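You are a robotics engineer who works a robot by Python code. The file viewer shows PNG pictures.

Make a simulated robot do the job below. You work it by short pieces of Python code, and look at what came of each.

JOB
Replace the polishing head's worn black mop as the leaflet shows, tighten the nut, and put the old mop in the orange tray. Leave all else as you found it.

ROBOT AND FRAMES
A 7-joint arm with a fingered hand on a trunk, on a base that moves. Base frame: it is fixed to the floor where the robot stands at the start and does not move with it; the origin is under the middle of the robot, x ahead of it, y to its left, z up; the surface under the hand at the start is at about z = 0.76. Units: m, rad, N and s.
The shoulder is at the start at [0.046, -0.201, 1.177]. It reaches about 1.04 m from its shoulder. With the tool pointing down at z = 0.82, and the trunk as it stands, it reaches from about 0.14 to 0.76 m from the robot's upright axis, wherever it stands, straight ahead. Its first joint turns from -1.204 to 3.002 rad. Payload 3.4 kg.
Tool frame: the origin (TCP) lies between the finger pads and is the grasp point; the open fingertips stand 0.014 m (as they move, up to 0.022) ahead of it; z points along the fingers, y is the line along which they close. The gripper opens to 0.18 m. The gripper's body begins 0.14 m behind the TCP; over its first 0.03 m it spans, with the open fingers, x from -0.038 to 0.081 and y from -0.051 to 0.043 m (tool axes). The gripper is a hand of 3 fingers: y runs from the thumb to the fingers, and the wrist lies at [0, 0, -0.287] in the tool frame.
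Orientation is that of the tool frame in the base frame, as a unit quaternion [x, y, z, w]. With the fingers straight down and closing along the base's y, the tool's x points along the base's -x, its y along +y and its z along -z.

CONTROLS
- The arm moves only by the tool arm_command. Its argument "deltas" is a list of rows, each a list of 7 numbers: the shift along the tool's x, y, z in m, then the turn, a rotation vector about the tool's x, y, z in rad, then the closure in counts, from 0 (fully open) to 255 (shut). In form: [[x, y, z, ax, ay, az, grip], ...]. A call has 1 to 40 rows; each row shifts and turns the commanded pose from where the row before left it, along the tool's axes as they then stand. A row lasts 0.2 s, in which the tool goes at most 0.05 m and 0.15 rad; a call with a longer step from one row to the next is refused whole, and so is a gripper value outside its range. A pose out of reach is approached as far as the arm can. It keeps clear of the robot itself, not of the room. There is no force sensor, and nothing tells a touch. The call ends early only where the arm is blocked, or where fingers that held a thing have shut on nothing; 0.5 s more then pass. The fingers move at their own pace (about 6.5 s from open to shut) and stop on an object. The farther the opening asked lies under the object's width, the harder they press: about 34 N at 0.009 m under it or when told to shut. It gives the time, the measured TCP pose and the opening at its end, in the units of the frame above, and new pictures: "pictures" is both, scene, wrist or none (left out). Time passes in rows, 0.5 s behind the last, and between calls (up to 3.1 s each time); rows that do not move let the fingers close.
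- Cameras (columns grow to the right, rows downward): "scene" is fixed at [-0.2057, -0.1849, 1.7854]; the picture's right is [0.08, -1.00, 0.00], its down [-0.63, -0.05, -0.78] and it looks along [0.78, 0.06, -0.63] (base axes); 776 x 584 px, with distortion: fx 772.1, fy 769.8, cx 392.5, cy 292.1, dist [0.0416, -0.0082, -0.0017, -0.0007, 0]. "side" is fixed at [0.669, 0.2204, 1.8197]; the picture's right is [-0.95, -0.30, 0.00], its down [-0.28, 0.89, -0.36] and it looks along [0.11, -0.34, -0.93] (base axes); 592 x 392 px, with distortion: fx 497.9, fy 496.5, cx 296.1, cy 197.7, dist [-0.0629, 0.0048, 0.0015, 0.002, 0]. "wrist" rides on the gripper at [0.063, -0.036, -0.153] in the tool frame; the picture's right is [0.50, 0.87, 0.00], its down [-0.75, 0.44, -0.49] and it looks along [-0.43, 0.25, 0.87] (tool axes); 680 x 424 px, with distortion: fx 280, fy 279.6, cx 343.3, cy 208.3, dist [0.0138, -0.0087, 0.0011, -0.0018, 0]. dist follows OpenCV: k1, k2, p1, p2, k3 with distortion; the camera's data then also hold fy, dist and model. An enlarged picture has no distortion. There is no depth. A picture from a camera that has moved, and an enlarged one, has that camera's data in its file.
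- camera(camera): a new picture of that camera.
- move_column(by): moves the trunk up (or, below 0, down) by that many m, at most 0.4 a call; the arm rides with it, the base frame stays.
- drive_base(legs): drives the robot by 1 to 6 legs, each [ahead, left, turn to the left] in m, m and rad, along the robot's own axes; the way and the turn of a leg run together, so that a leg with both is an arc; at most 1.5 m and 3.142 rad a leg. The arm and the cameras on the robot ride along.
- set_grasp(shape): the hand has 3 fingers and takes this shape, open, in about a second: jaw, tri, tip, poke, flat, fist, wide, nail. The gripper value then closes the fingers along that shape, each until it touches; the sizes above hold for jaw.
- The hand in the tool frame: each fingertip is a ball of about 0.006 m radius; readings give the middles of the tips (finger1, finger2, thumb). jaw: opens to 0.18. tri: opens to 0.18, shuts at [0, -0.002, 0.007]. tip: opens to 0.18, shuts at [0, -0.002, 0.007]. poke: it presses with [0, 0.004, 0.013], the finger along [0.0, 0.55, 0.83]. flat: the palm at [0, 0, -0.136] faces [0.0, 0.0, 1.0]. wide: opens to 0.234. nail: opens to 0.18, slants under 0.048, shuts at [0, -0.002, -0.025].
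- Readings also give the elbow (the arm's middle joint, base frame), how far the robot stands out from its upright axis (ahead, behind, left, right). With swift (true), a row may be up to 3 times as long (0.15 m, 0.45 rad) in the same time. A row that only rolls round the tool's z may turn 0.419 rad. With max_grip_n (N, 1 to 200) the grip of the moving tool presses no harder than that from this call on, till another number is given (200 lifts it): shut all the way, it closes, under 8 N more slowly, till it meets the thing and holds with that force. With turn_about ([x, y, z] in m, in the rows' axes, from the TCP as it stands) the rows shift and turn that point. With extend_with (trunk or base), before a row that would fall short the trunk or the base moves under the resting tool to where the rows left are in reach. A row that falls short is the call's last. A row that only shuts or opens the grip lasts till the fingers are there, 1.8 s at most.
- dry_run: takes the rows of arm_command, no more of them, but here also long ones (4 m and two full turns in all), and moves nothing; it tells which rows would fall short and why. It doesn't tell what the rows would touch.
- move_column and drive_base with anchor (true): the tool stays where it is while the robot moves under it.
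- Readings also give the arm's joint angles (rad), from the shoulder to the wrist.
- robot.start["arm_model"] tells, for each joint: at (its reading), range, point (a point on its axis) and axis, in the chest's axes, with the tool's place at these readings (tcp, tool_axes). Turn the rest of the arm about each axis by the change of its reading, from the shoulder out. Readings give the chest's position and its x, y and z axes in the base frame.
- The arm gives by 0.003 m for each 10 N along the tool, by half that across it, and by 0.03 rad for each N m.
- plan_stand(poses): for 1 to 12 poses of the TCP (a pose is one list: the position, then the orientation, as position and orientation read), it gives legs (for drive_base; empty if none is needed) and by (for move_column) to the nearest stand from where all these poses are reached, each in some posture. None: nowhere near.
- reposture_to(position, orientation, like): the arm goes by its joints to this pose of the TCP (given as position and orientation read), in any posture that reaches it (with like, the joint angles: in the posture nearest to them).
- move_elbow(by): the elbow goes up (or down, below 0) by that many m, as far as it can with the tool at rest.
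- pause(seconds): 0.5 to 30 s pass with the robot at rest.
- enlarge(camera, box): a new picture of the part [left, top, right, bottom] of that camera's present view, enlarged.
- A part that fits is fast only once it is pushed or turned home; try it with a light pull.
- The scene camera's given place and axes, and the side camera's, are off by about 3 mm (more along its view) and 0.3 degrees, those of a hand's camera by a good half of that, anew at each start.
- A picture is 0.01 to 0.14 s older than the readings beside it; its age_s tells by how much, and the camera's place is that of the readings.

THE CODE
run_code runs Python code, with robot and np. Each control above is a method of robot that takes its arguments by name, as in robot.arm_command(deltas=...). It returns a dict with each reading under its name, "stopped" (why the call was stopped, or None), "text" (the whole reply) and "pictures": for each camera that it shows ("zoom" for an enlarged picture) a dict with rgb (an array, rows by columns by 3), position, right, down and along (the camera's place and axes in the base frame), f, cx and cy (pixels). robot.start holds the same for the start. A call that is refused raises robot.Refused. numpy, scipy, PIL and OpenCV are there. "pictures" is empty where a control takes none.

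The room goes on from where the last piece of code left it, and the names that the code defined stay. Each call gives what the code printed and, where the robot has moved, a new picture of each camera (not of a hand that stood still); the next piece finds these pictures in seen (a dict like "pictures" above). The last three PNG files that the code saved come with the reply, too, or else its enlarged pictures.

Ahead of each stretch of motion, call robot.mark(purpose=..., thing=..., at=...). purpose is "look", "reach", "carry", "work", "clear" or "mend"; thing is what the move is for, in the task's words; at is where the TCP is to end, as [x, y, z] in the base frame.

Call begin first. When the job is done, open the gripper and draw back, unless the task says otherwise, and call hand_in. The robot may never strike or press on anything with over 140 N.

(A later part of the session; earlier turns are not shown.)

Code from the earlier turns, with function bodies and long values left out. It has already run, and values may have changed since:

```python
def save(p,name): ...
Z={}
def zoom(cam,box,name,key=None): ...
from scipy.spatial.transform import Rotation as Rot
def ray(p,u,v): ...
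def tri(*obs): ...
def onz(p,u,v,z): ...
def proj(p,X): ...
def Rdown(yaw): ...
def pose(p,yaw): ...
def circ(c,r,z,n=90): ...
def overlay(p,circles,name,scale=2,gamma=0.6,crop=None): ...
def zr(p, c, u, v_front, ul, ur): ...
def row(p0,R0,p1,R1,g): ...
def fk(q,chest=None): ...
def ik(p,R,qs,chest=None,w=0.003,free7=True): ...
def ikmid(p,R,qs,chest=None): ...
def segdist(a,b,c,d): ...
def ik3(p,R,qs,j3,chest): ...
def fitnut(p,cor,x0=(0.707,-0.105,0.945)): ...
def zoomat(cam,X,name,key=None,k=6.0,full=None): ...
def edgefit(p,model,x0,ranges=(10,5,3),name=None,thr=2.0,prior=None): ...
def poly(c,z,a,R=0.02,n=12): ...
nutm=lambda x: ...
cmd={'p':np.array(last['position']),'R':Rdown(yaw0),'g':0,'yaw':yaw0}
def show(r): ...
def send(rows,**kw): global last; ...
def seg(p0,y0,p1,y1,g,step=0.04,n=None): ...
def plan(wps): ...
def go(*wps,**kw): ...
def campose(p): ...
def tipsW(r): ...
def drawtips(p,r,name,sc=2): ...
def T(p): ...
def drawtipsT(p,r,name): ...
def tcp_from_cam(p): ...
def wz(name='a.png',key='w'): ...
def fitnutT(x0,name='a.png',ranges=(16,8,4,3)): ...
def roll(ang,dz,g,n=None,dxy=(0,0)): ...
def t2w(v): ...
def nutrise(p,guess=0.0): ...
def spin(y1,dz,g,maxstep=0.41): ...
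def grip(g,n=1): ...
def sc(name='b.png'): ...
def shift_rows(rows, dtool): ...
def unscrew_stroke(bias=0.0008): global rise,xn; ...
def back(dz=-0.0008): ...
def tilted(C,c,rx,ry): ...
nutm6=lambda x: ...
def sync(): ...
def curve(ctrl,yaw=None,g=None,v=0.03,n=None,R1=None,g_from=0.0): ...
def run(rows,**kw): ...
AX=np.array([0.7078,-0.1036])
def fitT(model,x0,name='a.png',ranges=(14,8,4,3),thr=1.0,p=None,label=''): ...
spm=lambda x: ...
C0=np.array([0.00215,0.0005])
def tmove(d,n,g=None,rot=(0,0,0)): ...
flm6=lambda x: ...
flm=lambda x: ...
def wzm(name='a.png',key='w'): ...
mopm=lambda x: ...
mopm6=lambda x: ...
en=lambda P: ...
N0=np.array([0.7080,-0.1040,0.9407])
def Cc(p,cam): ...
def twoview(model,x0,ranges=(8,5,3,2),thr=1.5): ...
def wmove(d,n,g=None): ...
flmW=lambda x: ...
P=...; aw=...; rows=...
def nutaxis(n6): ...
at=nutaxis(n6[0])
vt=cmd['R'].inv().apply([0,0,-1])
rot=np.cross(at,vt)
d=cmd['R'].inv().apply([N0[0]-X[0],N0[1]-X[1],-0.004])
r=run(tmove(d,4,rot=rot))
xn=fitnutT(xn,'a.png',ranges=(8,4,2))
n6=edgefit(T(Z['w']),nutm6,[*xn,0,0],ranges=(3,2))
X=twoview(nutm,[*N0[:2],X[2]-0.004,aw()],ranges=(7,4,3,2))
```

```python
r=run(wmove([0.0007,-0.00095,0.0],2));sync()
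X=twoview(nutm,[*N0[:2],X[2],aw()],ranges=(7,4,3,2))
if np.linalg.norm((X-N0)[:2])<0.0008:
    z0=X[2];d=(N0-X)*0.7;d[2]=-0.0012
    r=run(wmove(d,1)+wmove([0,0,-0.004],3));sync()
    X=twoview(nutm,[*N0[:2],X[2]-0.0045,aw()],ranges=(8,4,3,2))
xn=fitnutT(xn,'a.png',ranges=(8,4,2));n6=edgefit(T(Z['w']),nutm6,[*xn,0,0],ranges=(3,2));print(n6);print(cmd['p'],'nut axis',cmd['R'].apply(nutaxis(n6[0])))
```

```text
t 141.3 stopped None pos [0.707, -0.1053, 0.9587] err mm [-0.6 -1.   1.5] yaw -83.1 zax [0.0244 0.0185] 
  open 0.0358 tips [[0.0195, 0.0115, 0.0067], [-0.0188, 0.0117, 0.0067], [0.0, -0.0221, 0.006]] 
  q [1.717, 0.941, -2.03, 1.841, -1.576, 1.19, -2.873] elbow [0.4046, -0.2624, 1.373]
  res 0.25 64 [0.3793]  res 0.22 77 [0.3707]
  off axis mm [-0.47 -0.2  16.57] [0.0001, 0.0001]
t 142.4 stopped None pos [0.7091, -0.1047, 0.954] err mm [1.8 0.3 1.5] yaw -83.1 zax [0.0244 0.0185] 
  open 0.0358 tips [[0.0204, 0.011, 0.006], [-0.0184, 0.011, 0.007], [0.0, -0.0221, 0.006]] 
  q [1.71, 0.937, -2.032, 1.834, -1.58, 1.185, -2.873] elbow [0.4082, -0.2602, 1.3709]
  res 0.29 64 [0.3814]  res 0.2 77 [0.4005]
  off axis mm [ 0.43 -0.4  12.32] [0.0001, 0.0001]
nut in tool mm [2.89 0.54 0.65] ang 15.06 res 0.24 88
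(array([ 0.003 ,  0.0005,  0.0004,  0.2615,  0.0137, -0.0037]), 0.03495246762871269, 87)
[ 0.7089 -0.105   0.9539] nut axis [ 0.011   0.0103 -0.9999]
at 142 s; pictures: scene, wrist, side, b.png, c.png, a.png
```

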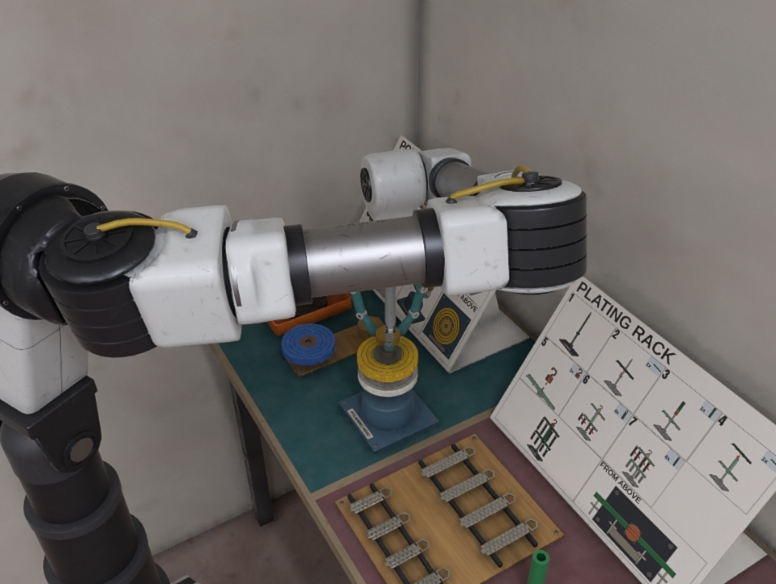

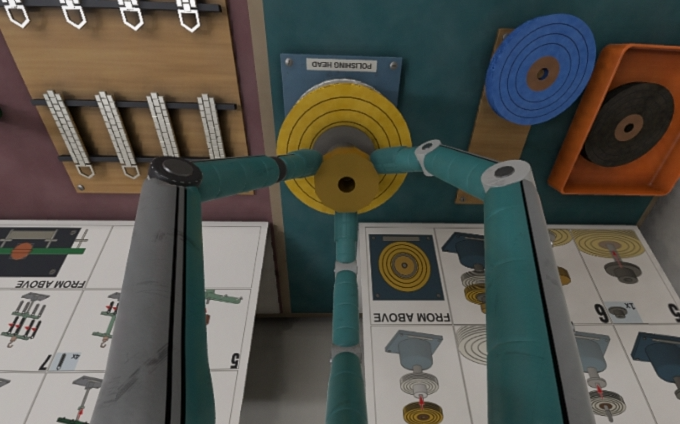

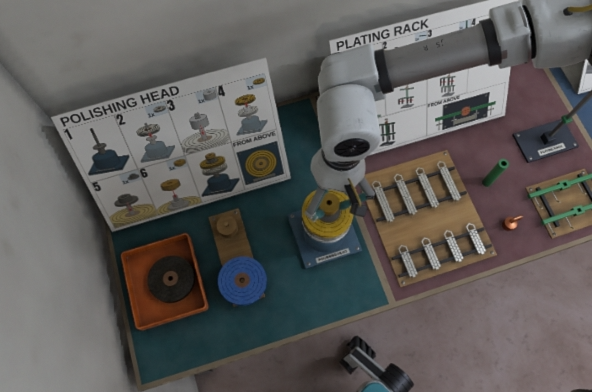

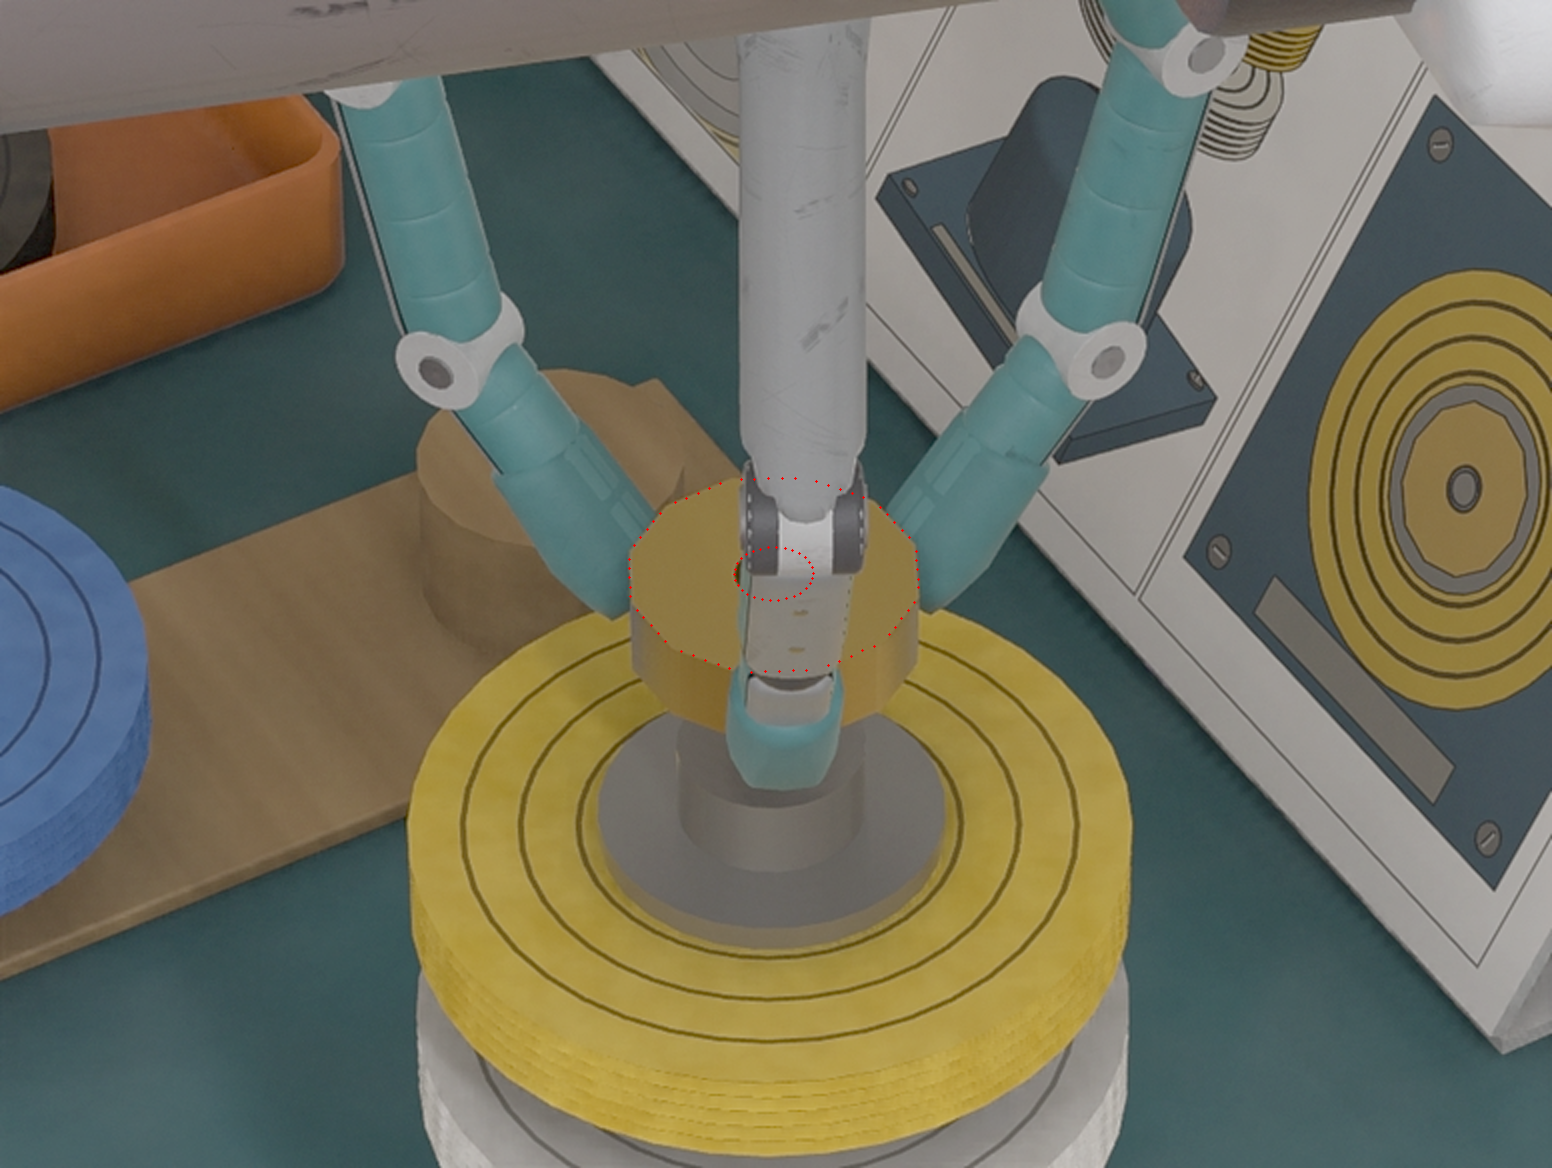

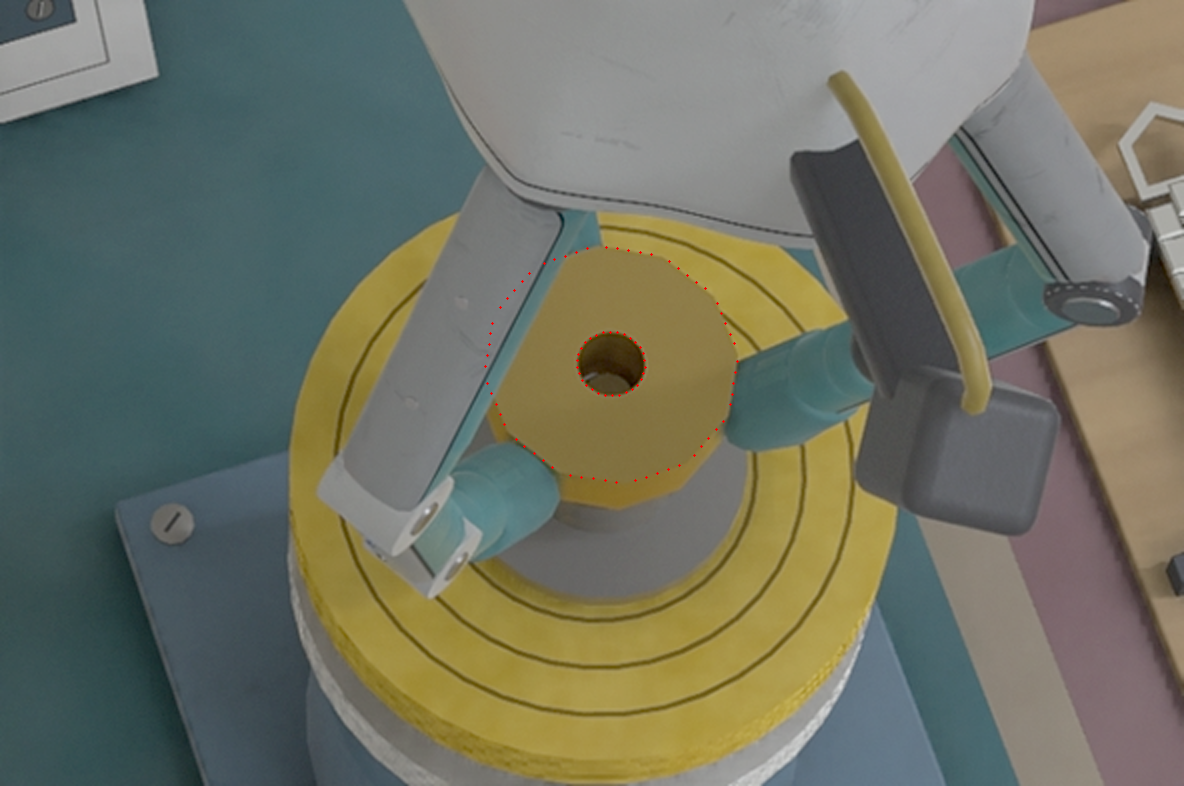

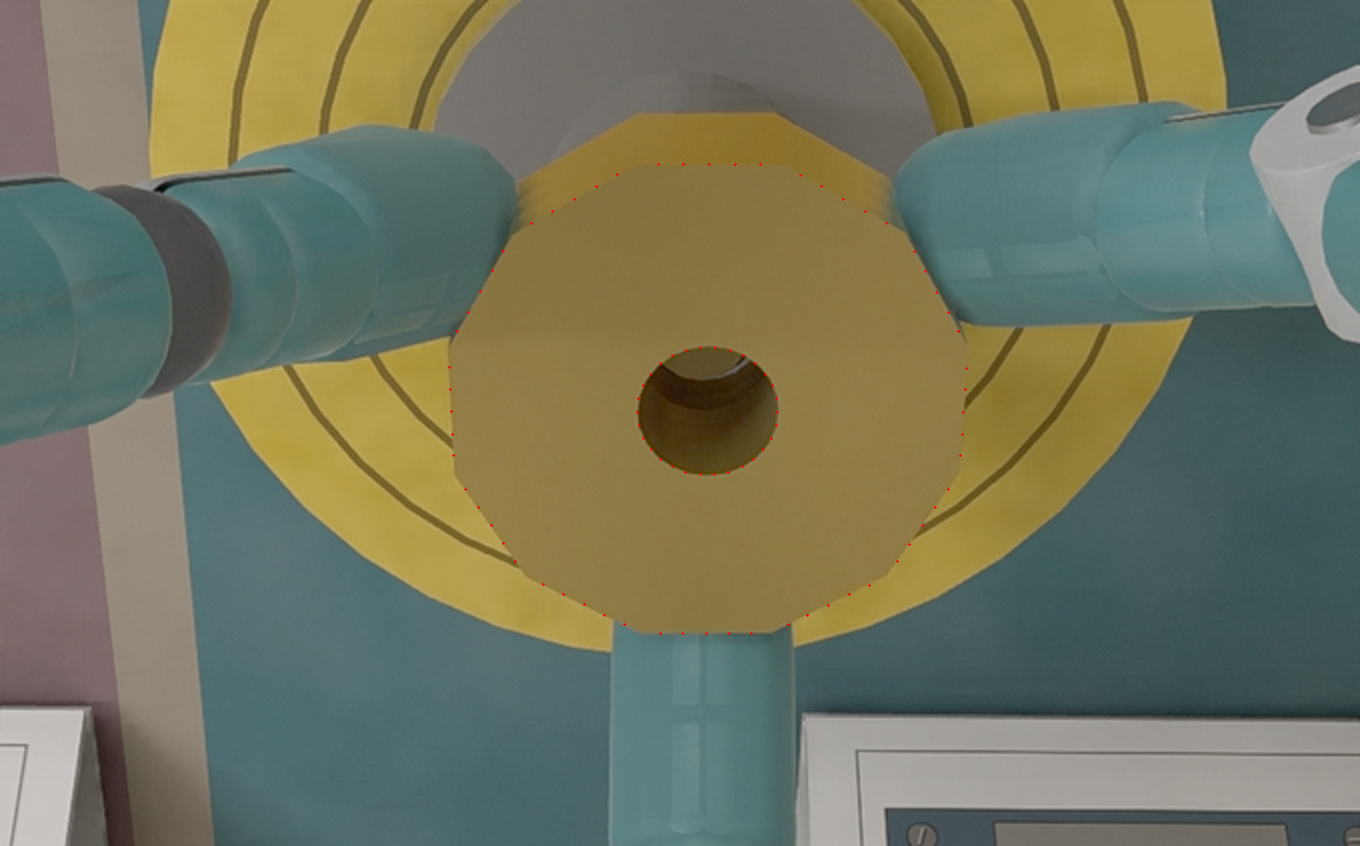

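```python
d=cmd['R'].inv().apply([-0.0006,0.0003,-0.008])
r=run(tmove(d,5,rot=(0.006,-0.007,0)));sync()
X=twoview(nutm,[*N0[:2],N0[2]+0.0058,aw()],ranges=(8,4,3,2))
xn=fitnutT(xn,'a.png',ranges=(8,4,2));n6=edgefit(T(Z['w']),nutm6,[*xn,0,0],ranges=(3,2));print(n6);print(cmd['p'],'nut axis',cmd['R'].apply(nutaxis(n6[0])))
```

```text
t 143.6 stopped None pos [0.7074, -0.1045, 0.9466] err mm [-0.7  0.4  0.7] yaw -83.1 zax [0.0232 0.0142] 
  open 0.0358 tips [[0.0204, 0.011, 0.006], [-0.0184, 0.011, 0.007], [-0.0003, -0.0226, 0.0067]] 
  q [1.7, 0.929, -2.035, 1.833, -1.595, 1.178, -2.862] elbow [0.4102, -0.2593, 1.3669]
  res 0.19 62 [0.3874]  res 0.05 76 [0.3824]
  off axis mm [0.   0.04 6.04] [0.0001, 0.0001]
nut in tool mm [2.95 0.36 0.56] ang 14.33 res 0.29 87
(array([ 0.003 ,  0.0003,  0.0004,  0.2603,  0.0227, -0.0055]), 0.03428638101969556, 88)
[ 0.7072 -0.1048  0.9465] nut axis [ 0.0017  0.0017 -1.    ]
at 144 s; pictures: scene, wrist, side, b.png, c.png, a.png
```

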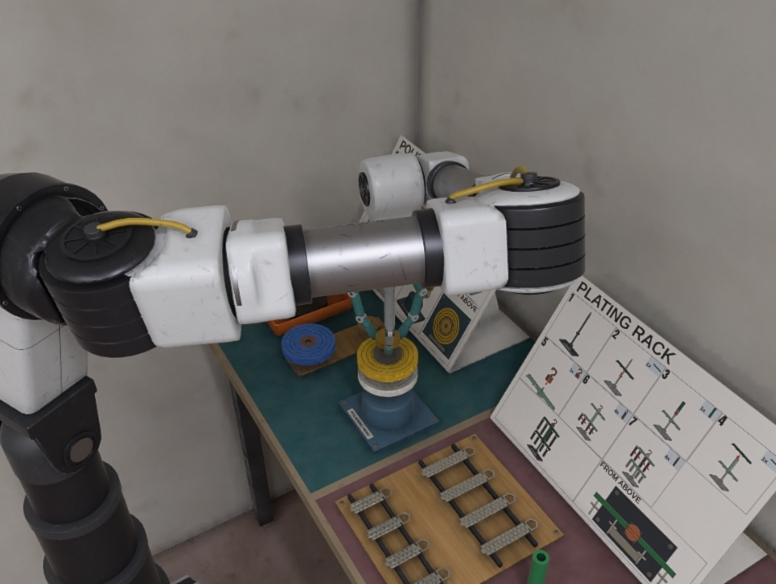

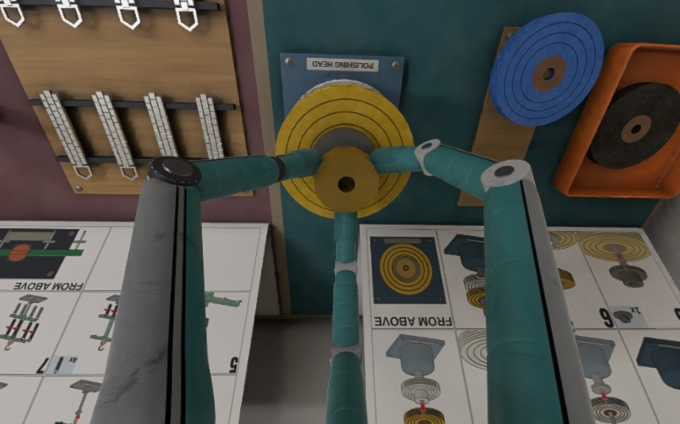

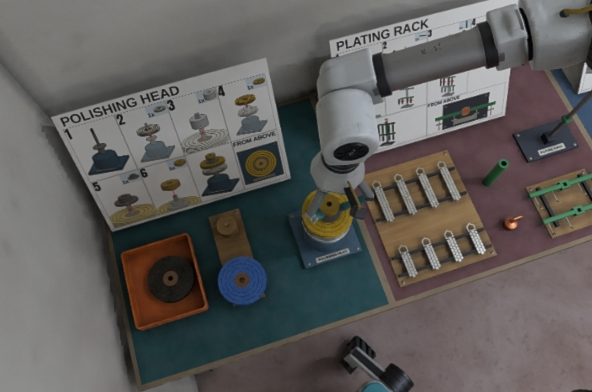

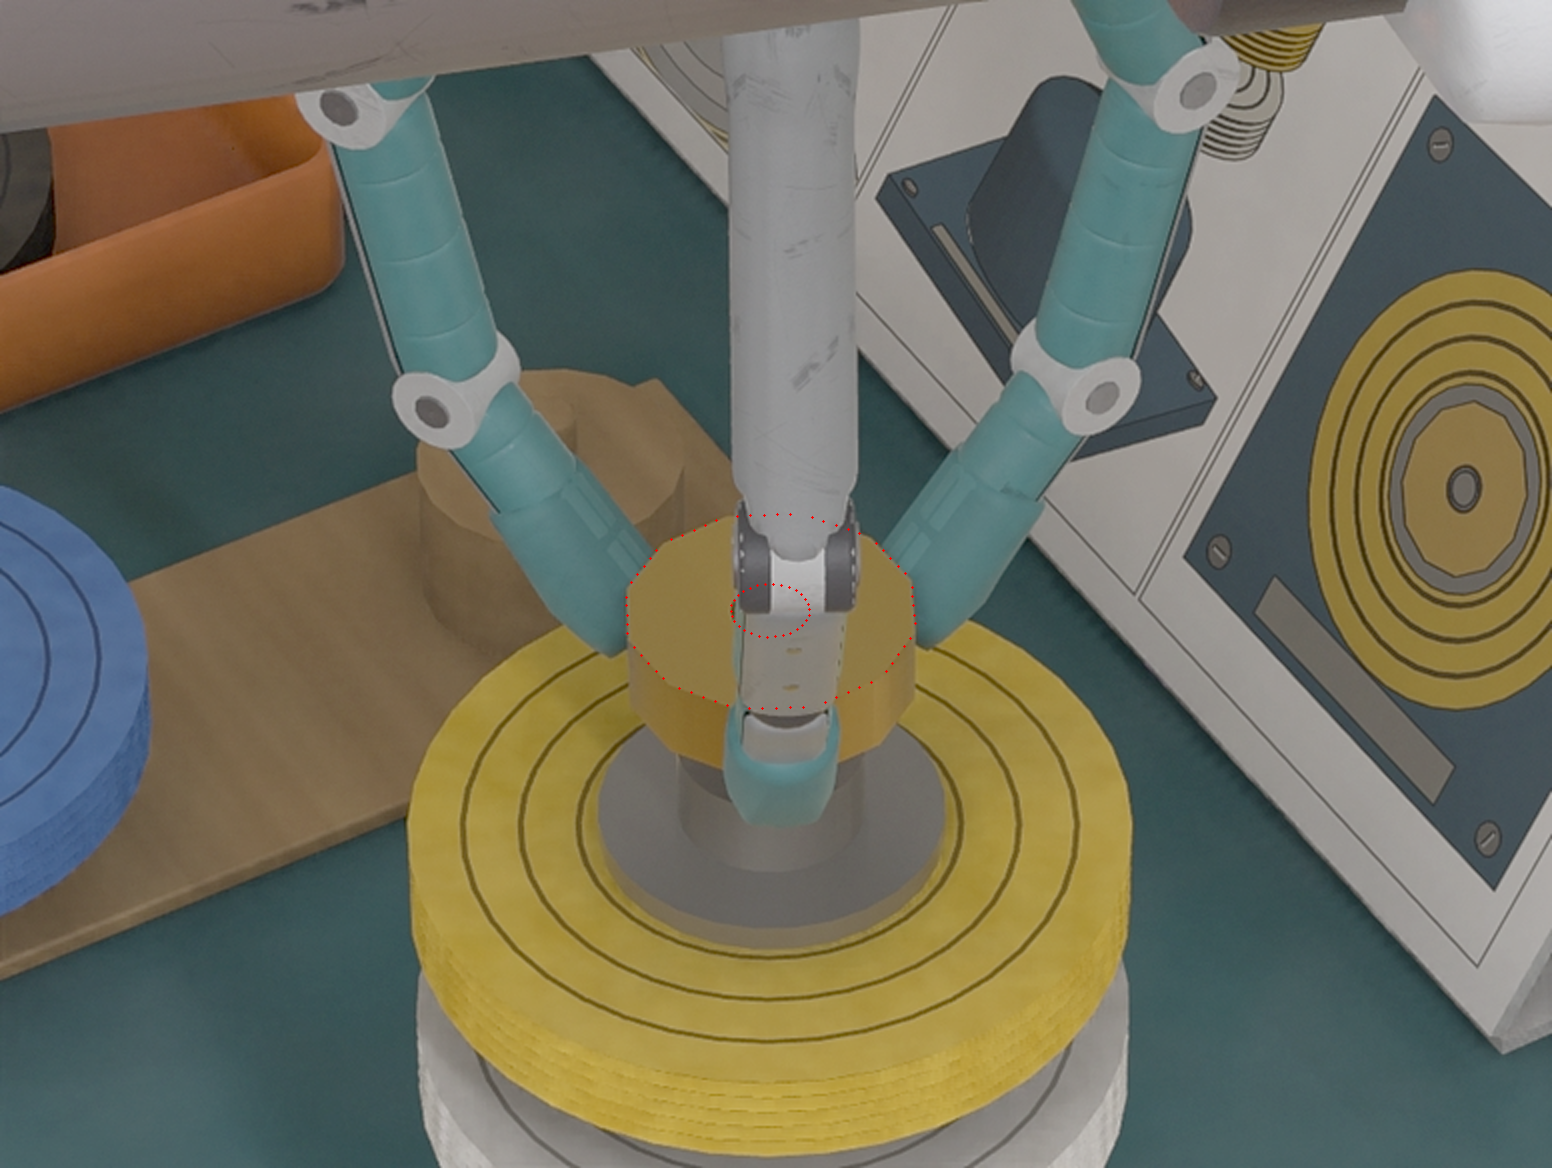

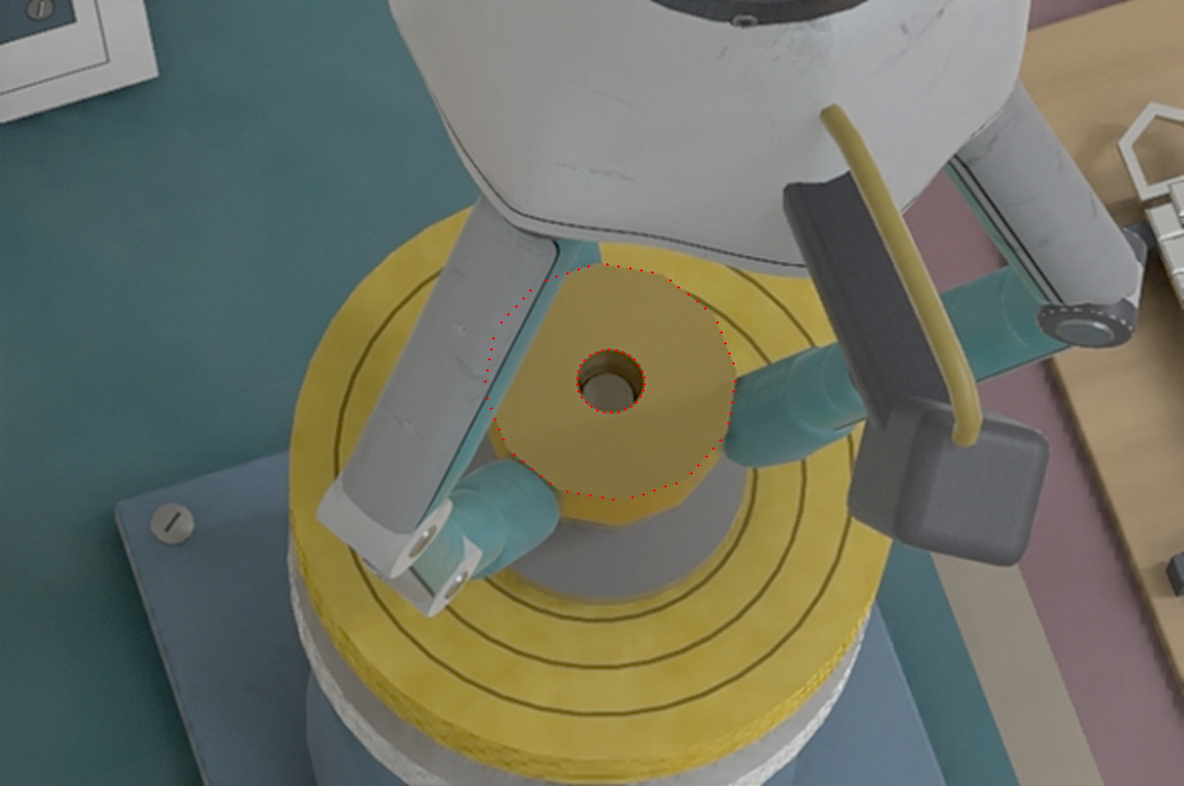

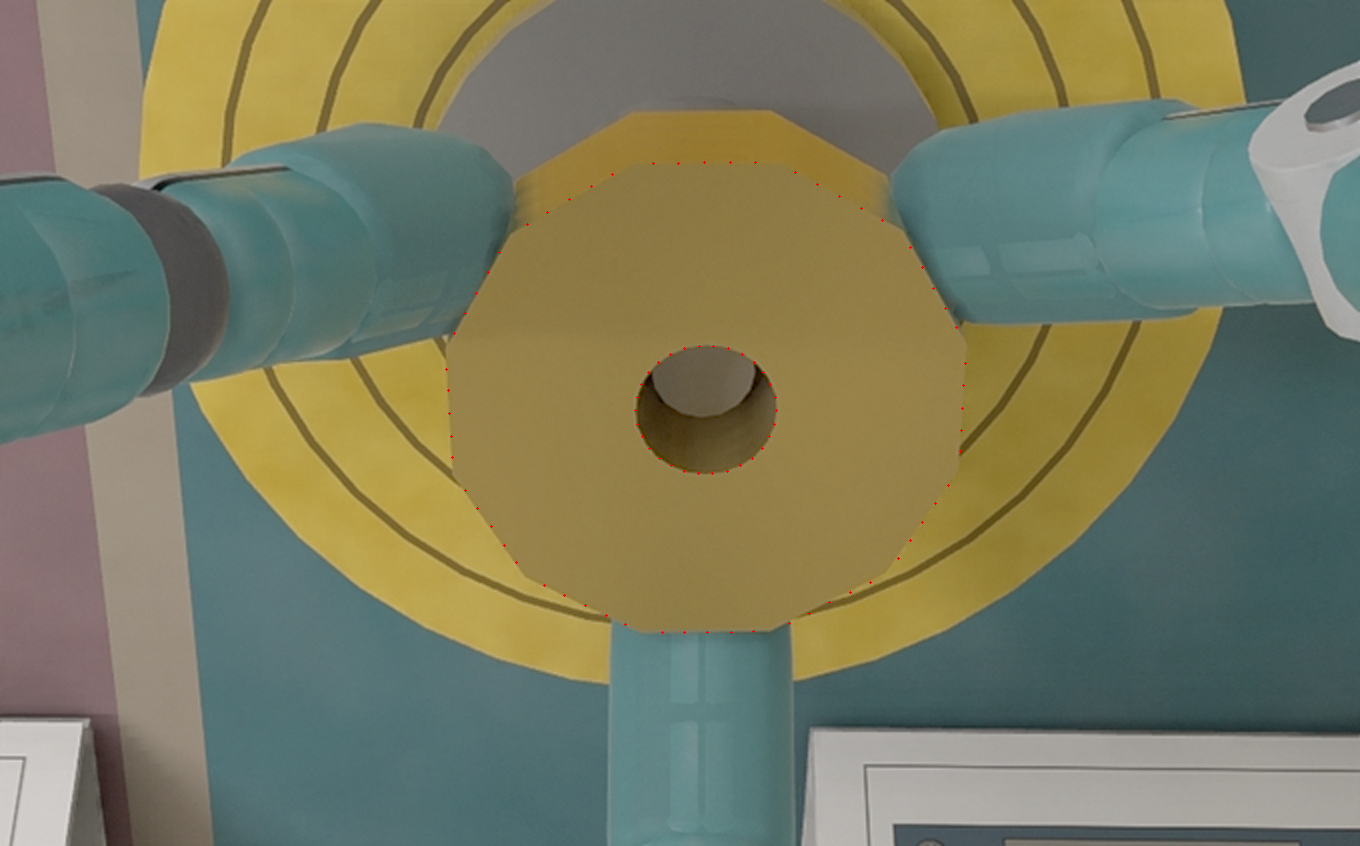

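```python
robot.mark(purpose='work',thing='nut: screw on and tighten',at=[AX[0],AX[1],0.942])
vt=cmd['R'].inv().apply([0,0,-1])
rows=[[*map(float,vt*0.0001),*map(float,vt*0.145),225.] for _ in range(6)]
cmd['R']=cmd['R']*Rot.from_rotvec(vt*0.87);cmd['yaw']-=0.87;cmd['p']=cmd['p']+[0,0,-0.0006]
R0=cmd['R'];R1=Rdown(cmd['yaw']-0.57);rv=(R0.inv()*R1).as_rotvec()/4
rows+=[[0.0001,0.,0.00003,*map(float,rv),225.] for _ in range(4)];cmd['yaw']-=0.57;cmd['R']=R1
rows+=spin(np.radians(-51.5),-0.00105,225)
r=run(rows);sync()
xn=fitnutT(xn,'a.png',ranges=(10,4,2));print(cmd['p'],cmd['R'].apply([0,0,1]))
X=twoview(nutm,[*N0[:2],N0[2]+0.0047,aw()],ranges=(6,4,3,2))
```

```text
t 148.4 stopped None pos [0.7082, -0.1038, 0.9447] err mm [ 1.   1.  -0.1] yaw -51.2 zax [ 0.0018 -0.0009] 
  open 0.0361 tips [[0.0192, 0.0114, 0.0061], [-0.0204, 0.0107, 0.0065], [-0.0001, -0.0216, 0.0062]] 
  q [1.646, 0.92, -1.976, 1.815, -1.62, 1.225, 2.873] elbow [0.4129, -0.2606, 1.3565]
nut in tool mm [ 2.64  0.21 -0.03] ang 14.82 res 0.03 88
[ 0.7083 -0.1044  0.9443] [ 0.0004 -0.0005 -1.    ]
  res 0.02 83 [0.4109]  res 0.23 55 [0.4364]
  off axis mm [-0.01  0.02  4.68] [0.0001, 0.0001]
at 148 s; pictures: scene, wrist, side, a.png, b.png, c.png
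```

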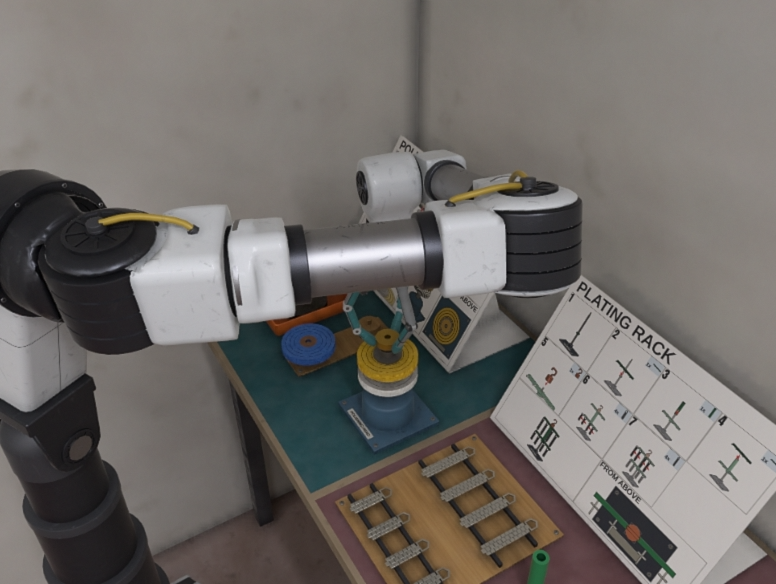

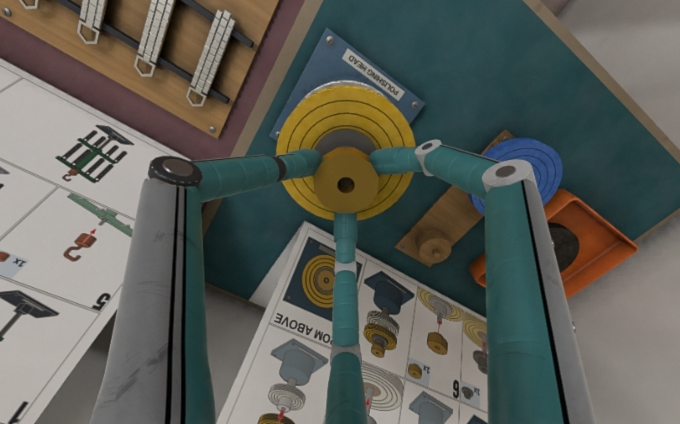

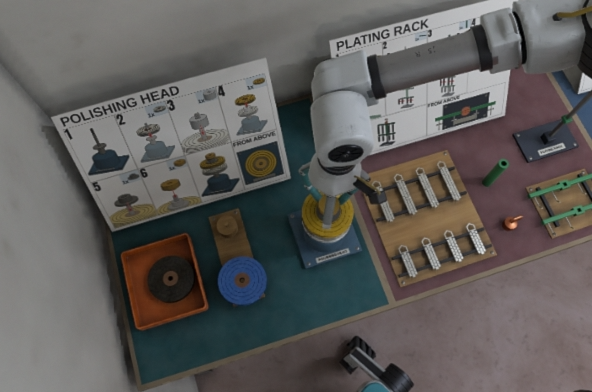

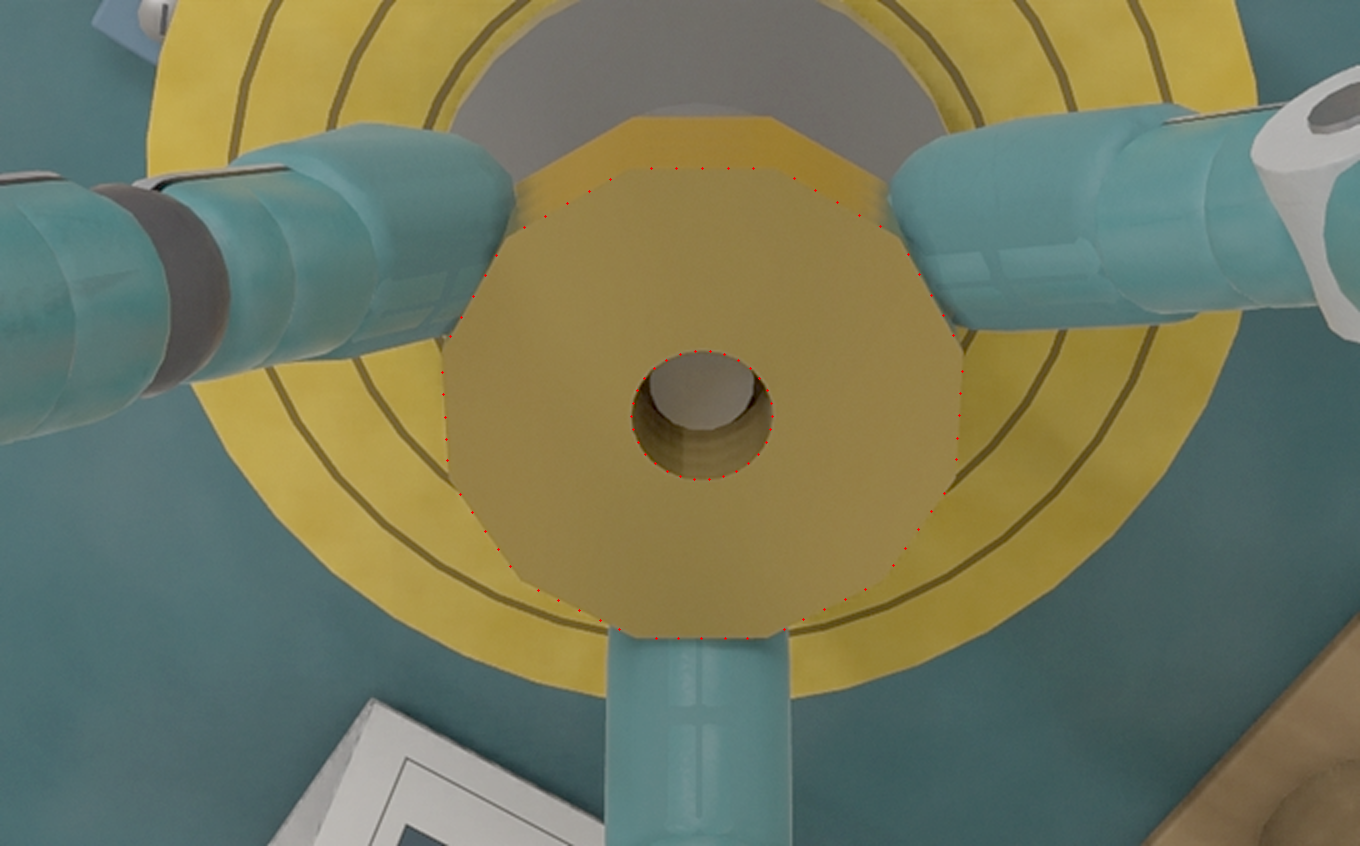

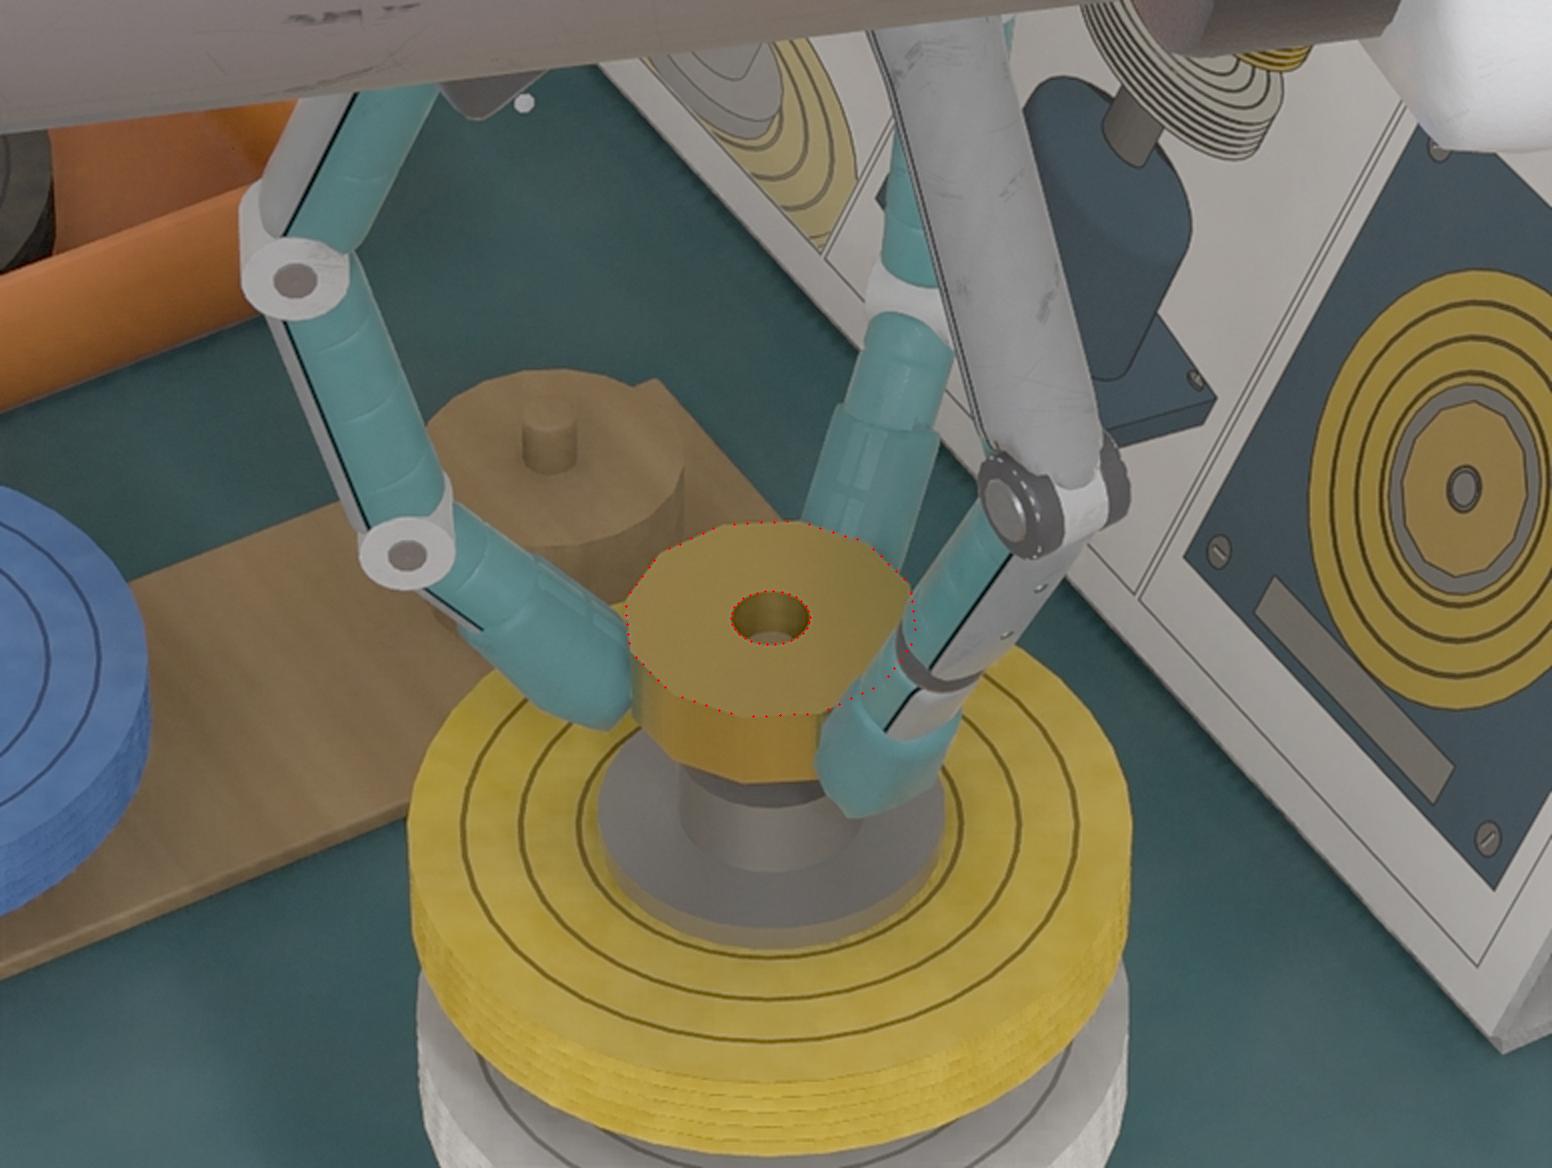

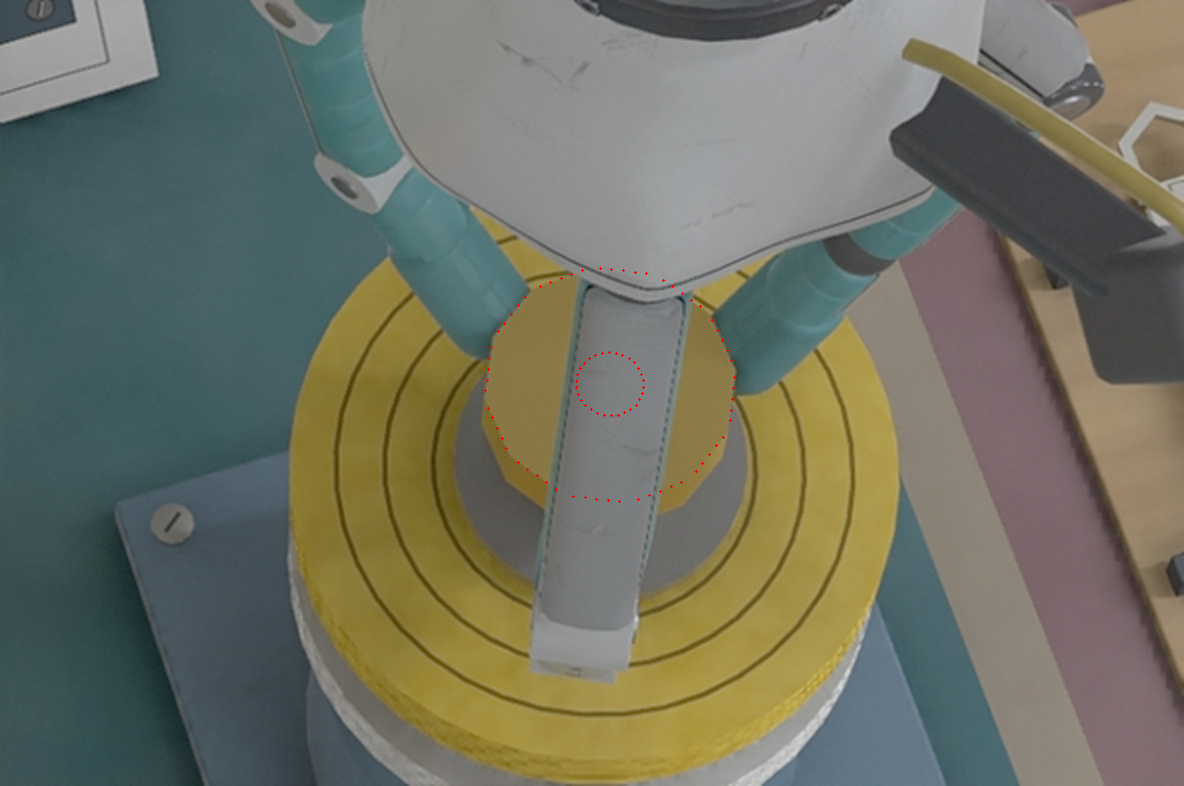

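```python
rise=X[2]-N0[2]
def windback(y1):
    global xn
    dz=float(np.clip(0.0022-xn[2],-0.002,0.002))
    r=send(grip(186)+spin(y1,dz,186));sync()
    xn=fitnutT([*C0,0.002,np.radians(15)],'a.png');return not r['stopped']
def centre_rows(g=193):
    d=np.array([xn[0]-C0[0]-0.0002,xn[1]-C0[1],xn[2]-0.0022])
    if np.abs(d).max()<0.0008: return []
    return tmove(d*0.8,1,g=g)
for i in range(3):
    if not windback(np.radians(278.7)):break
    r=send(centre_rows()+grip(225)+spin(np.radians(-51.3),-0.0013,225),max_grip_n=30);show(r);sync()
    xn=fitnutT(xn,'a.png');rs=nutrise(sc(),rise-0.001375);d=rise-rs[0];rise=rs[0]
    if r['stopped'] or abs(d-0.001375)>0.0002:break
print(rise)
```

```text
nut in tool mm [2.93 0.34 0.08] ang 14.85 res 0.24 86
t 157.8 stopped None pos [0.7067, -0.1047, 0.9454] err mm [-1.1 -0.7  0.3] yaw -51.2 zax [-0.0063  0.0008] 
  open 0.0351 tips [[0.019, 0.0126, 0.0069], [-0.0194, 0.0119, 0.0068], [0.0002, -0.0213, 0.0058]] 
  q [1.456, 0.948, -1.723, 1.815, -1.703, 1.356, 2.862] elbow [0.4041, -0.261, 1.3204]
nut in tool mm [2.18 1.14 0.68] ang 14.93 res 0.03 85
rise mm 3.28 ang 23.6 dy 0.02 res 0.00 n 77
nut in tool mm [2.31 0.24 2.07] ang 15.09 res 0.2 87
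t 166.9 stopped None pos [0.7074, -0.1043, 0.9438] err mm [-1.  -0.9 -0.3] yaw -51.5 zax [-0.0036  0.0017] 
  open 0.0372 tips [[0.0188, 0.0119, 0.0056], [-0.0197, 0.012, 0.0062], [0.0005, -0.0217, 0.0053]] 
  q [1.454, 0.953, -1.723, 1.815, -1.703, 1.349, 2.862] elbow [0.4027, -0.2617, 1.3164]
nut in tool mm [2.52 1.13 1.27] ang 14.73 res 0.02 83
rise mm 1.90 ang 24.0 dy -0.00 res 0.02 n 77
nut in tool mm [1.7  0.73 4.3 ] ang 15.17 res 0.23 88
t 176.0 stopped None pos [0.7093, -0.1048, 0.9429] err mm [ 1.7 -0.8 -1.7] yaw -51.4 zax [ 0.0001 -0.0045] 
  open 0.0367 tips [[0.0186, 0.0129, 0.0063], [-0.0187, 0.0115, 0.0067], [0.0002, -0.0214, 0.0064]] 
  q [1.443, 0.951, -1.71, 1.817, -1.714, 1.356, 2.866] elbow [0.4043, -0.2606, 1.3127]
nut in tool mm [2.69 0.77 2.21] ang 14.88 res 0.24 83
rise mm 0.54 ang 23.8 dy -0.01 res 0.01 n 77
0.0005447472657994092
at 176 s; pictures: scene, wrist, side, a.png, b.png
```

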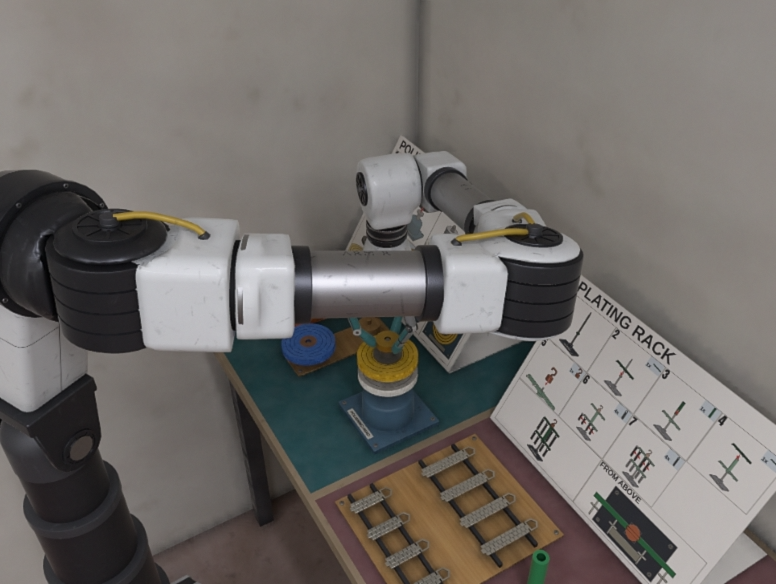

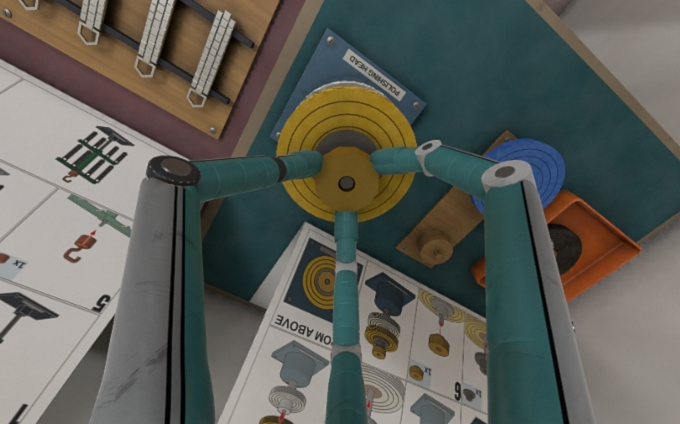

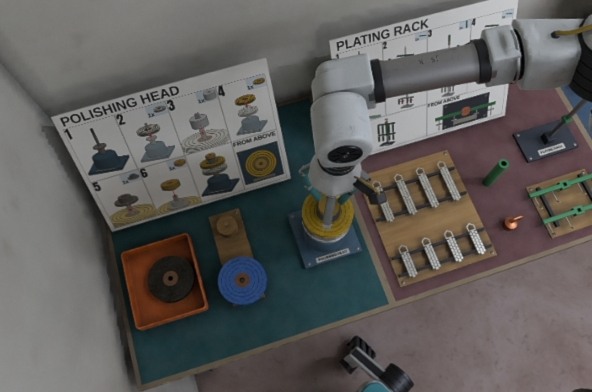

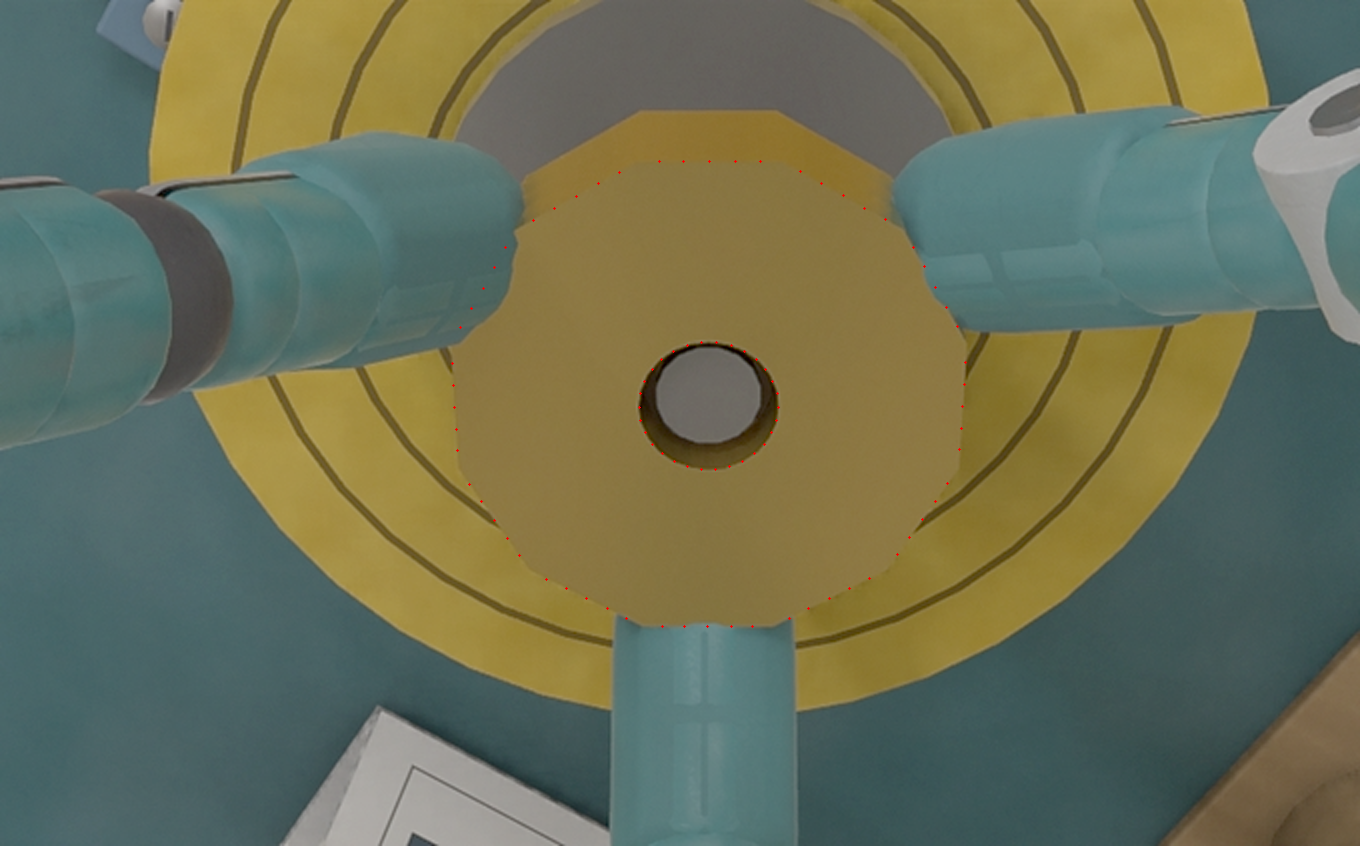

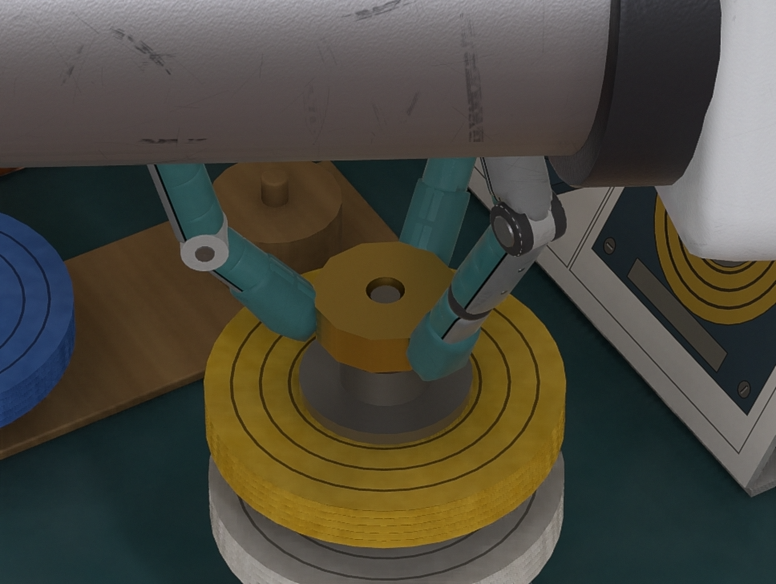

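```python
windback(np.radians(188.7))
y0=cmd['yaw']
r=send(centre_rows()+grip(255)+spin(y0-np.radians(110),-0.00045,255)+spin(y0-np.radians(145),-0.0001,255,maxstep=0.11),max_grip_n=40);show(r);sync()
xn=fitnutT(xn,'a.png');rs=nutrise(sc(),0.0)
print('hand turned',np.degrees(y0-cmd['yaw']))
```

```text
nut in tool mm [ 2.17 -0.06  3.02] ang 14.87 res 0.21 87
t 183.5 stopped None pos [0.7087, -0.1051, 0.9416] err mm [ 0.1 -1.8 -0.7] yaw 43.7 zax [-0.0082 -0.0011] 
  open 0.0379 tips [[0.0191, 0.0107, 0.0066], [-0.0201, 0.0112, 0.0059], [0.0006, -0.0222, 0.0061]] 
  q [1.487, 0.944, -1.768, 1.81, -1.689, 1.332, 1.204] elbow [0.4065, -0.2619, 1.3217]
nut in tool mm [2.5  0.72 0.71] ang 14.69 res 0.24 84
rise mm -0.05 ang 29.0 dy -0.02 res 0.14 n 69
hand turned 145.0416290546618
at 184 s; pictures: scene, wrist, side, a.png, b.png
```

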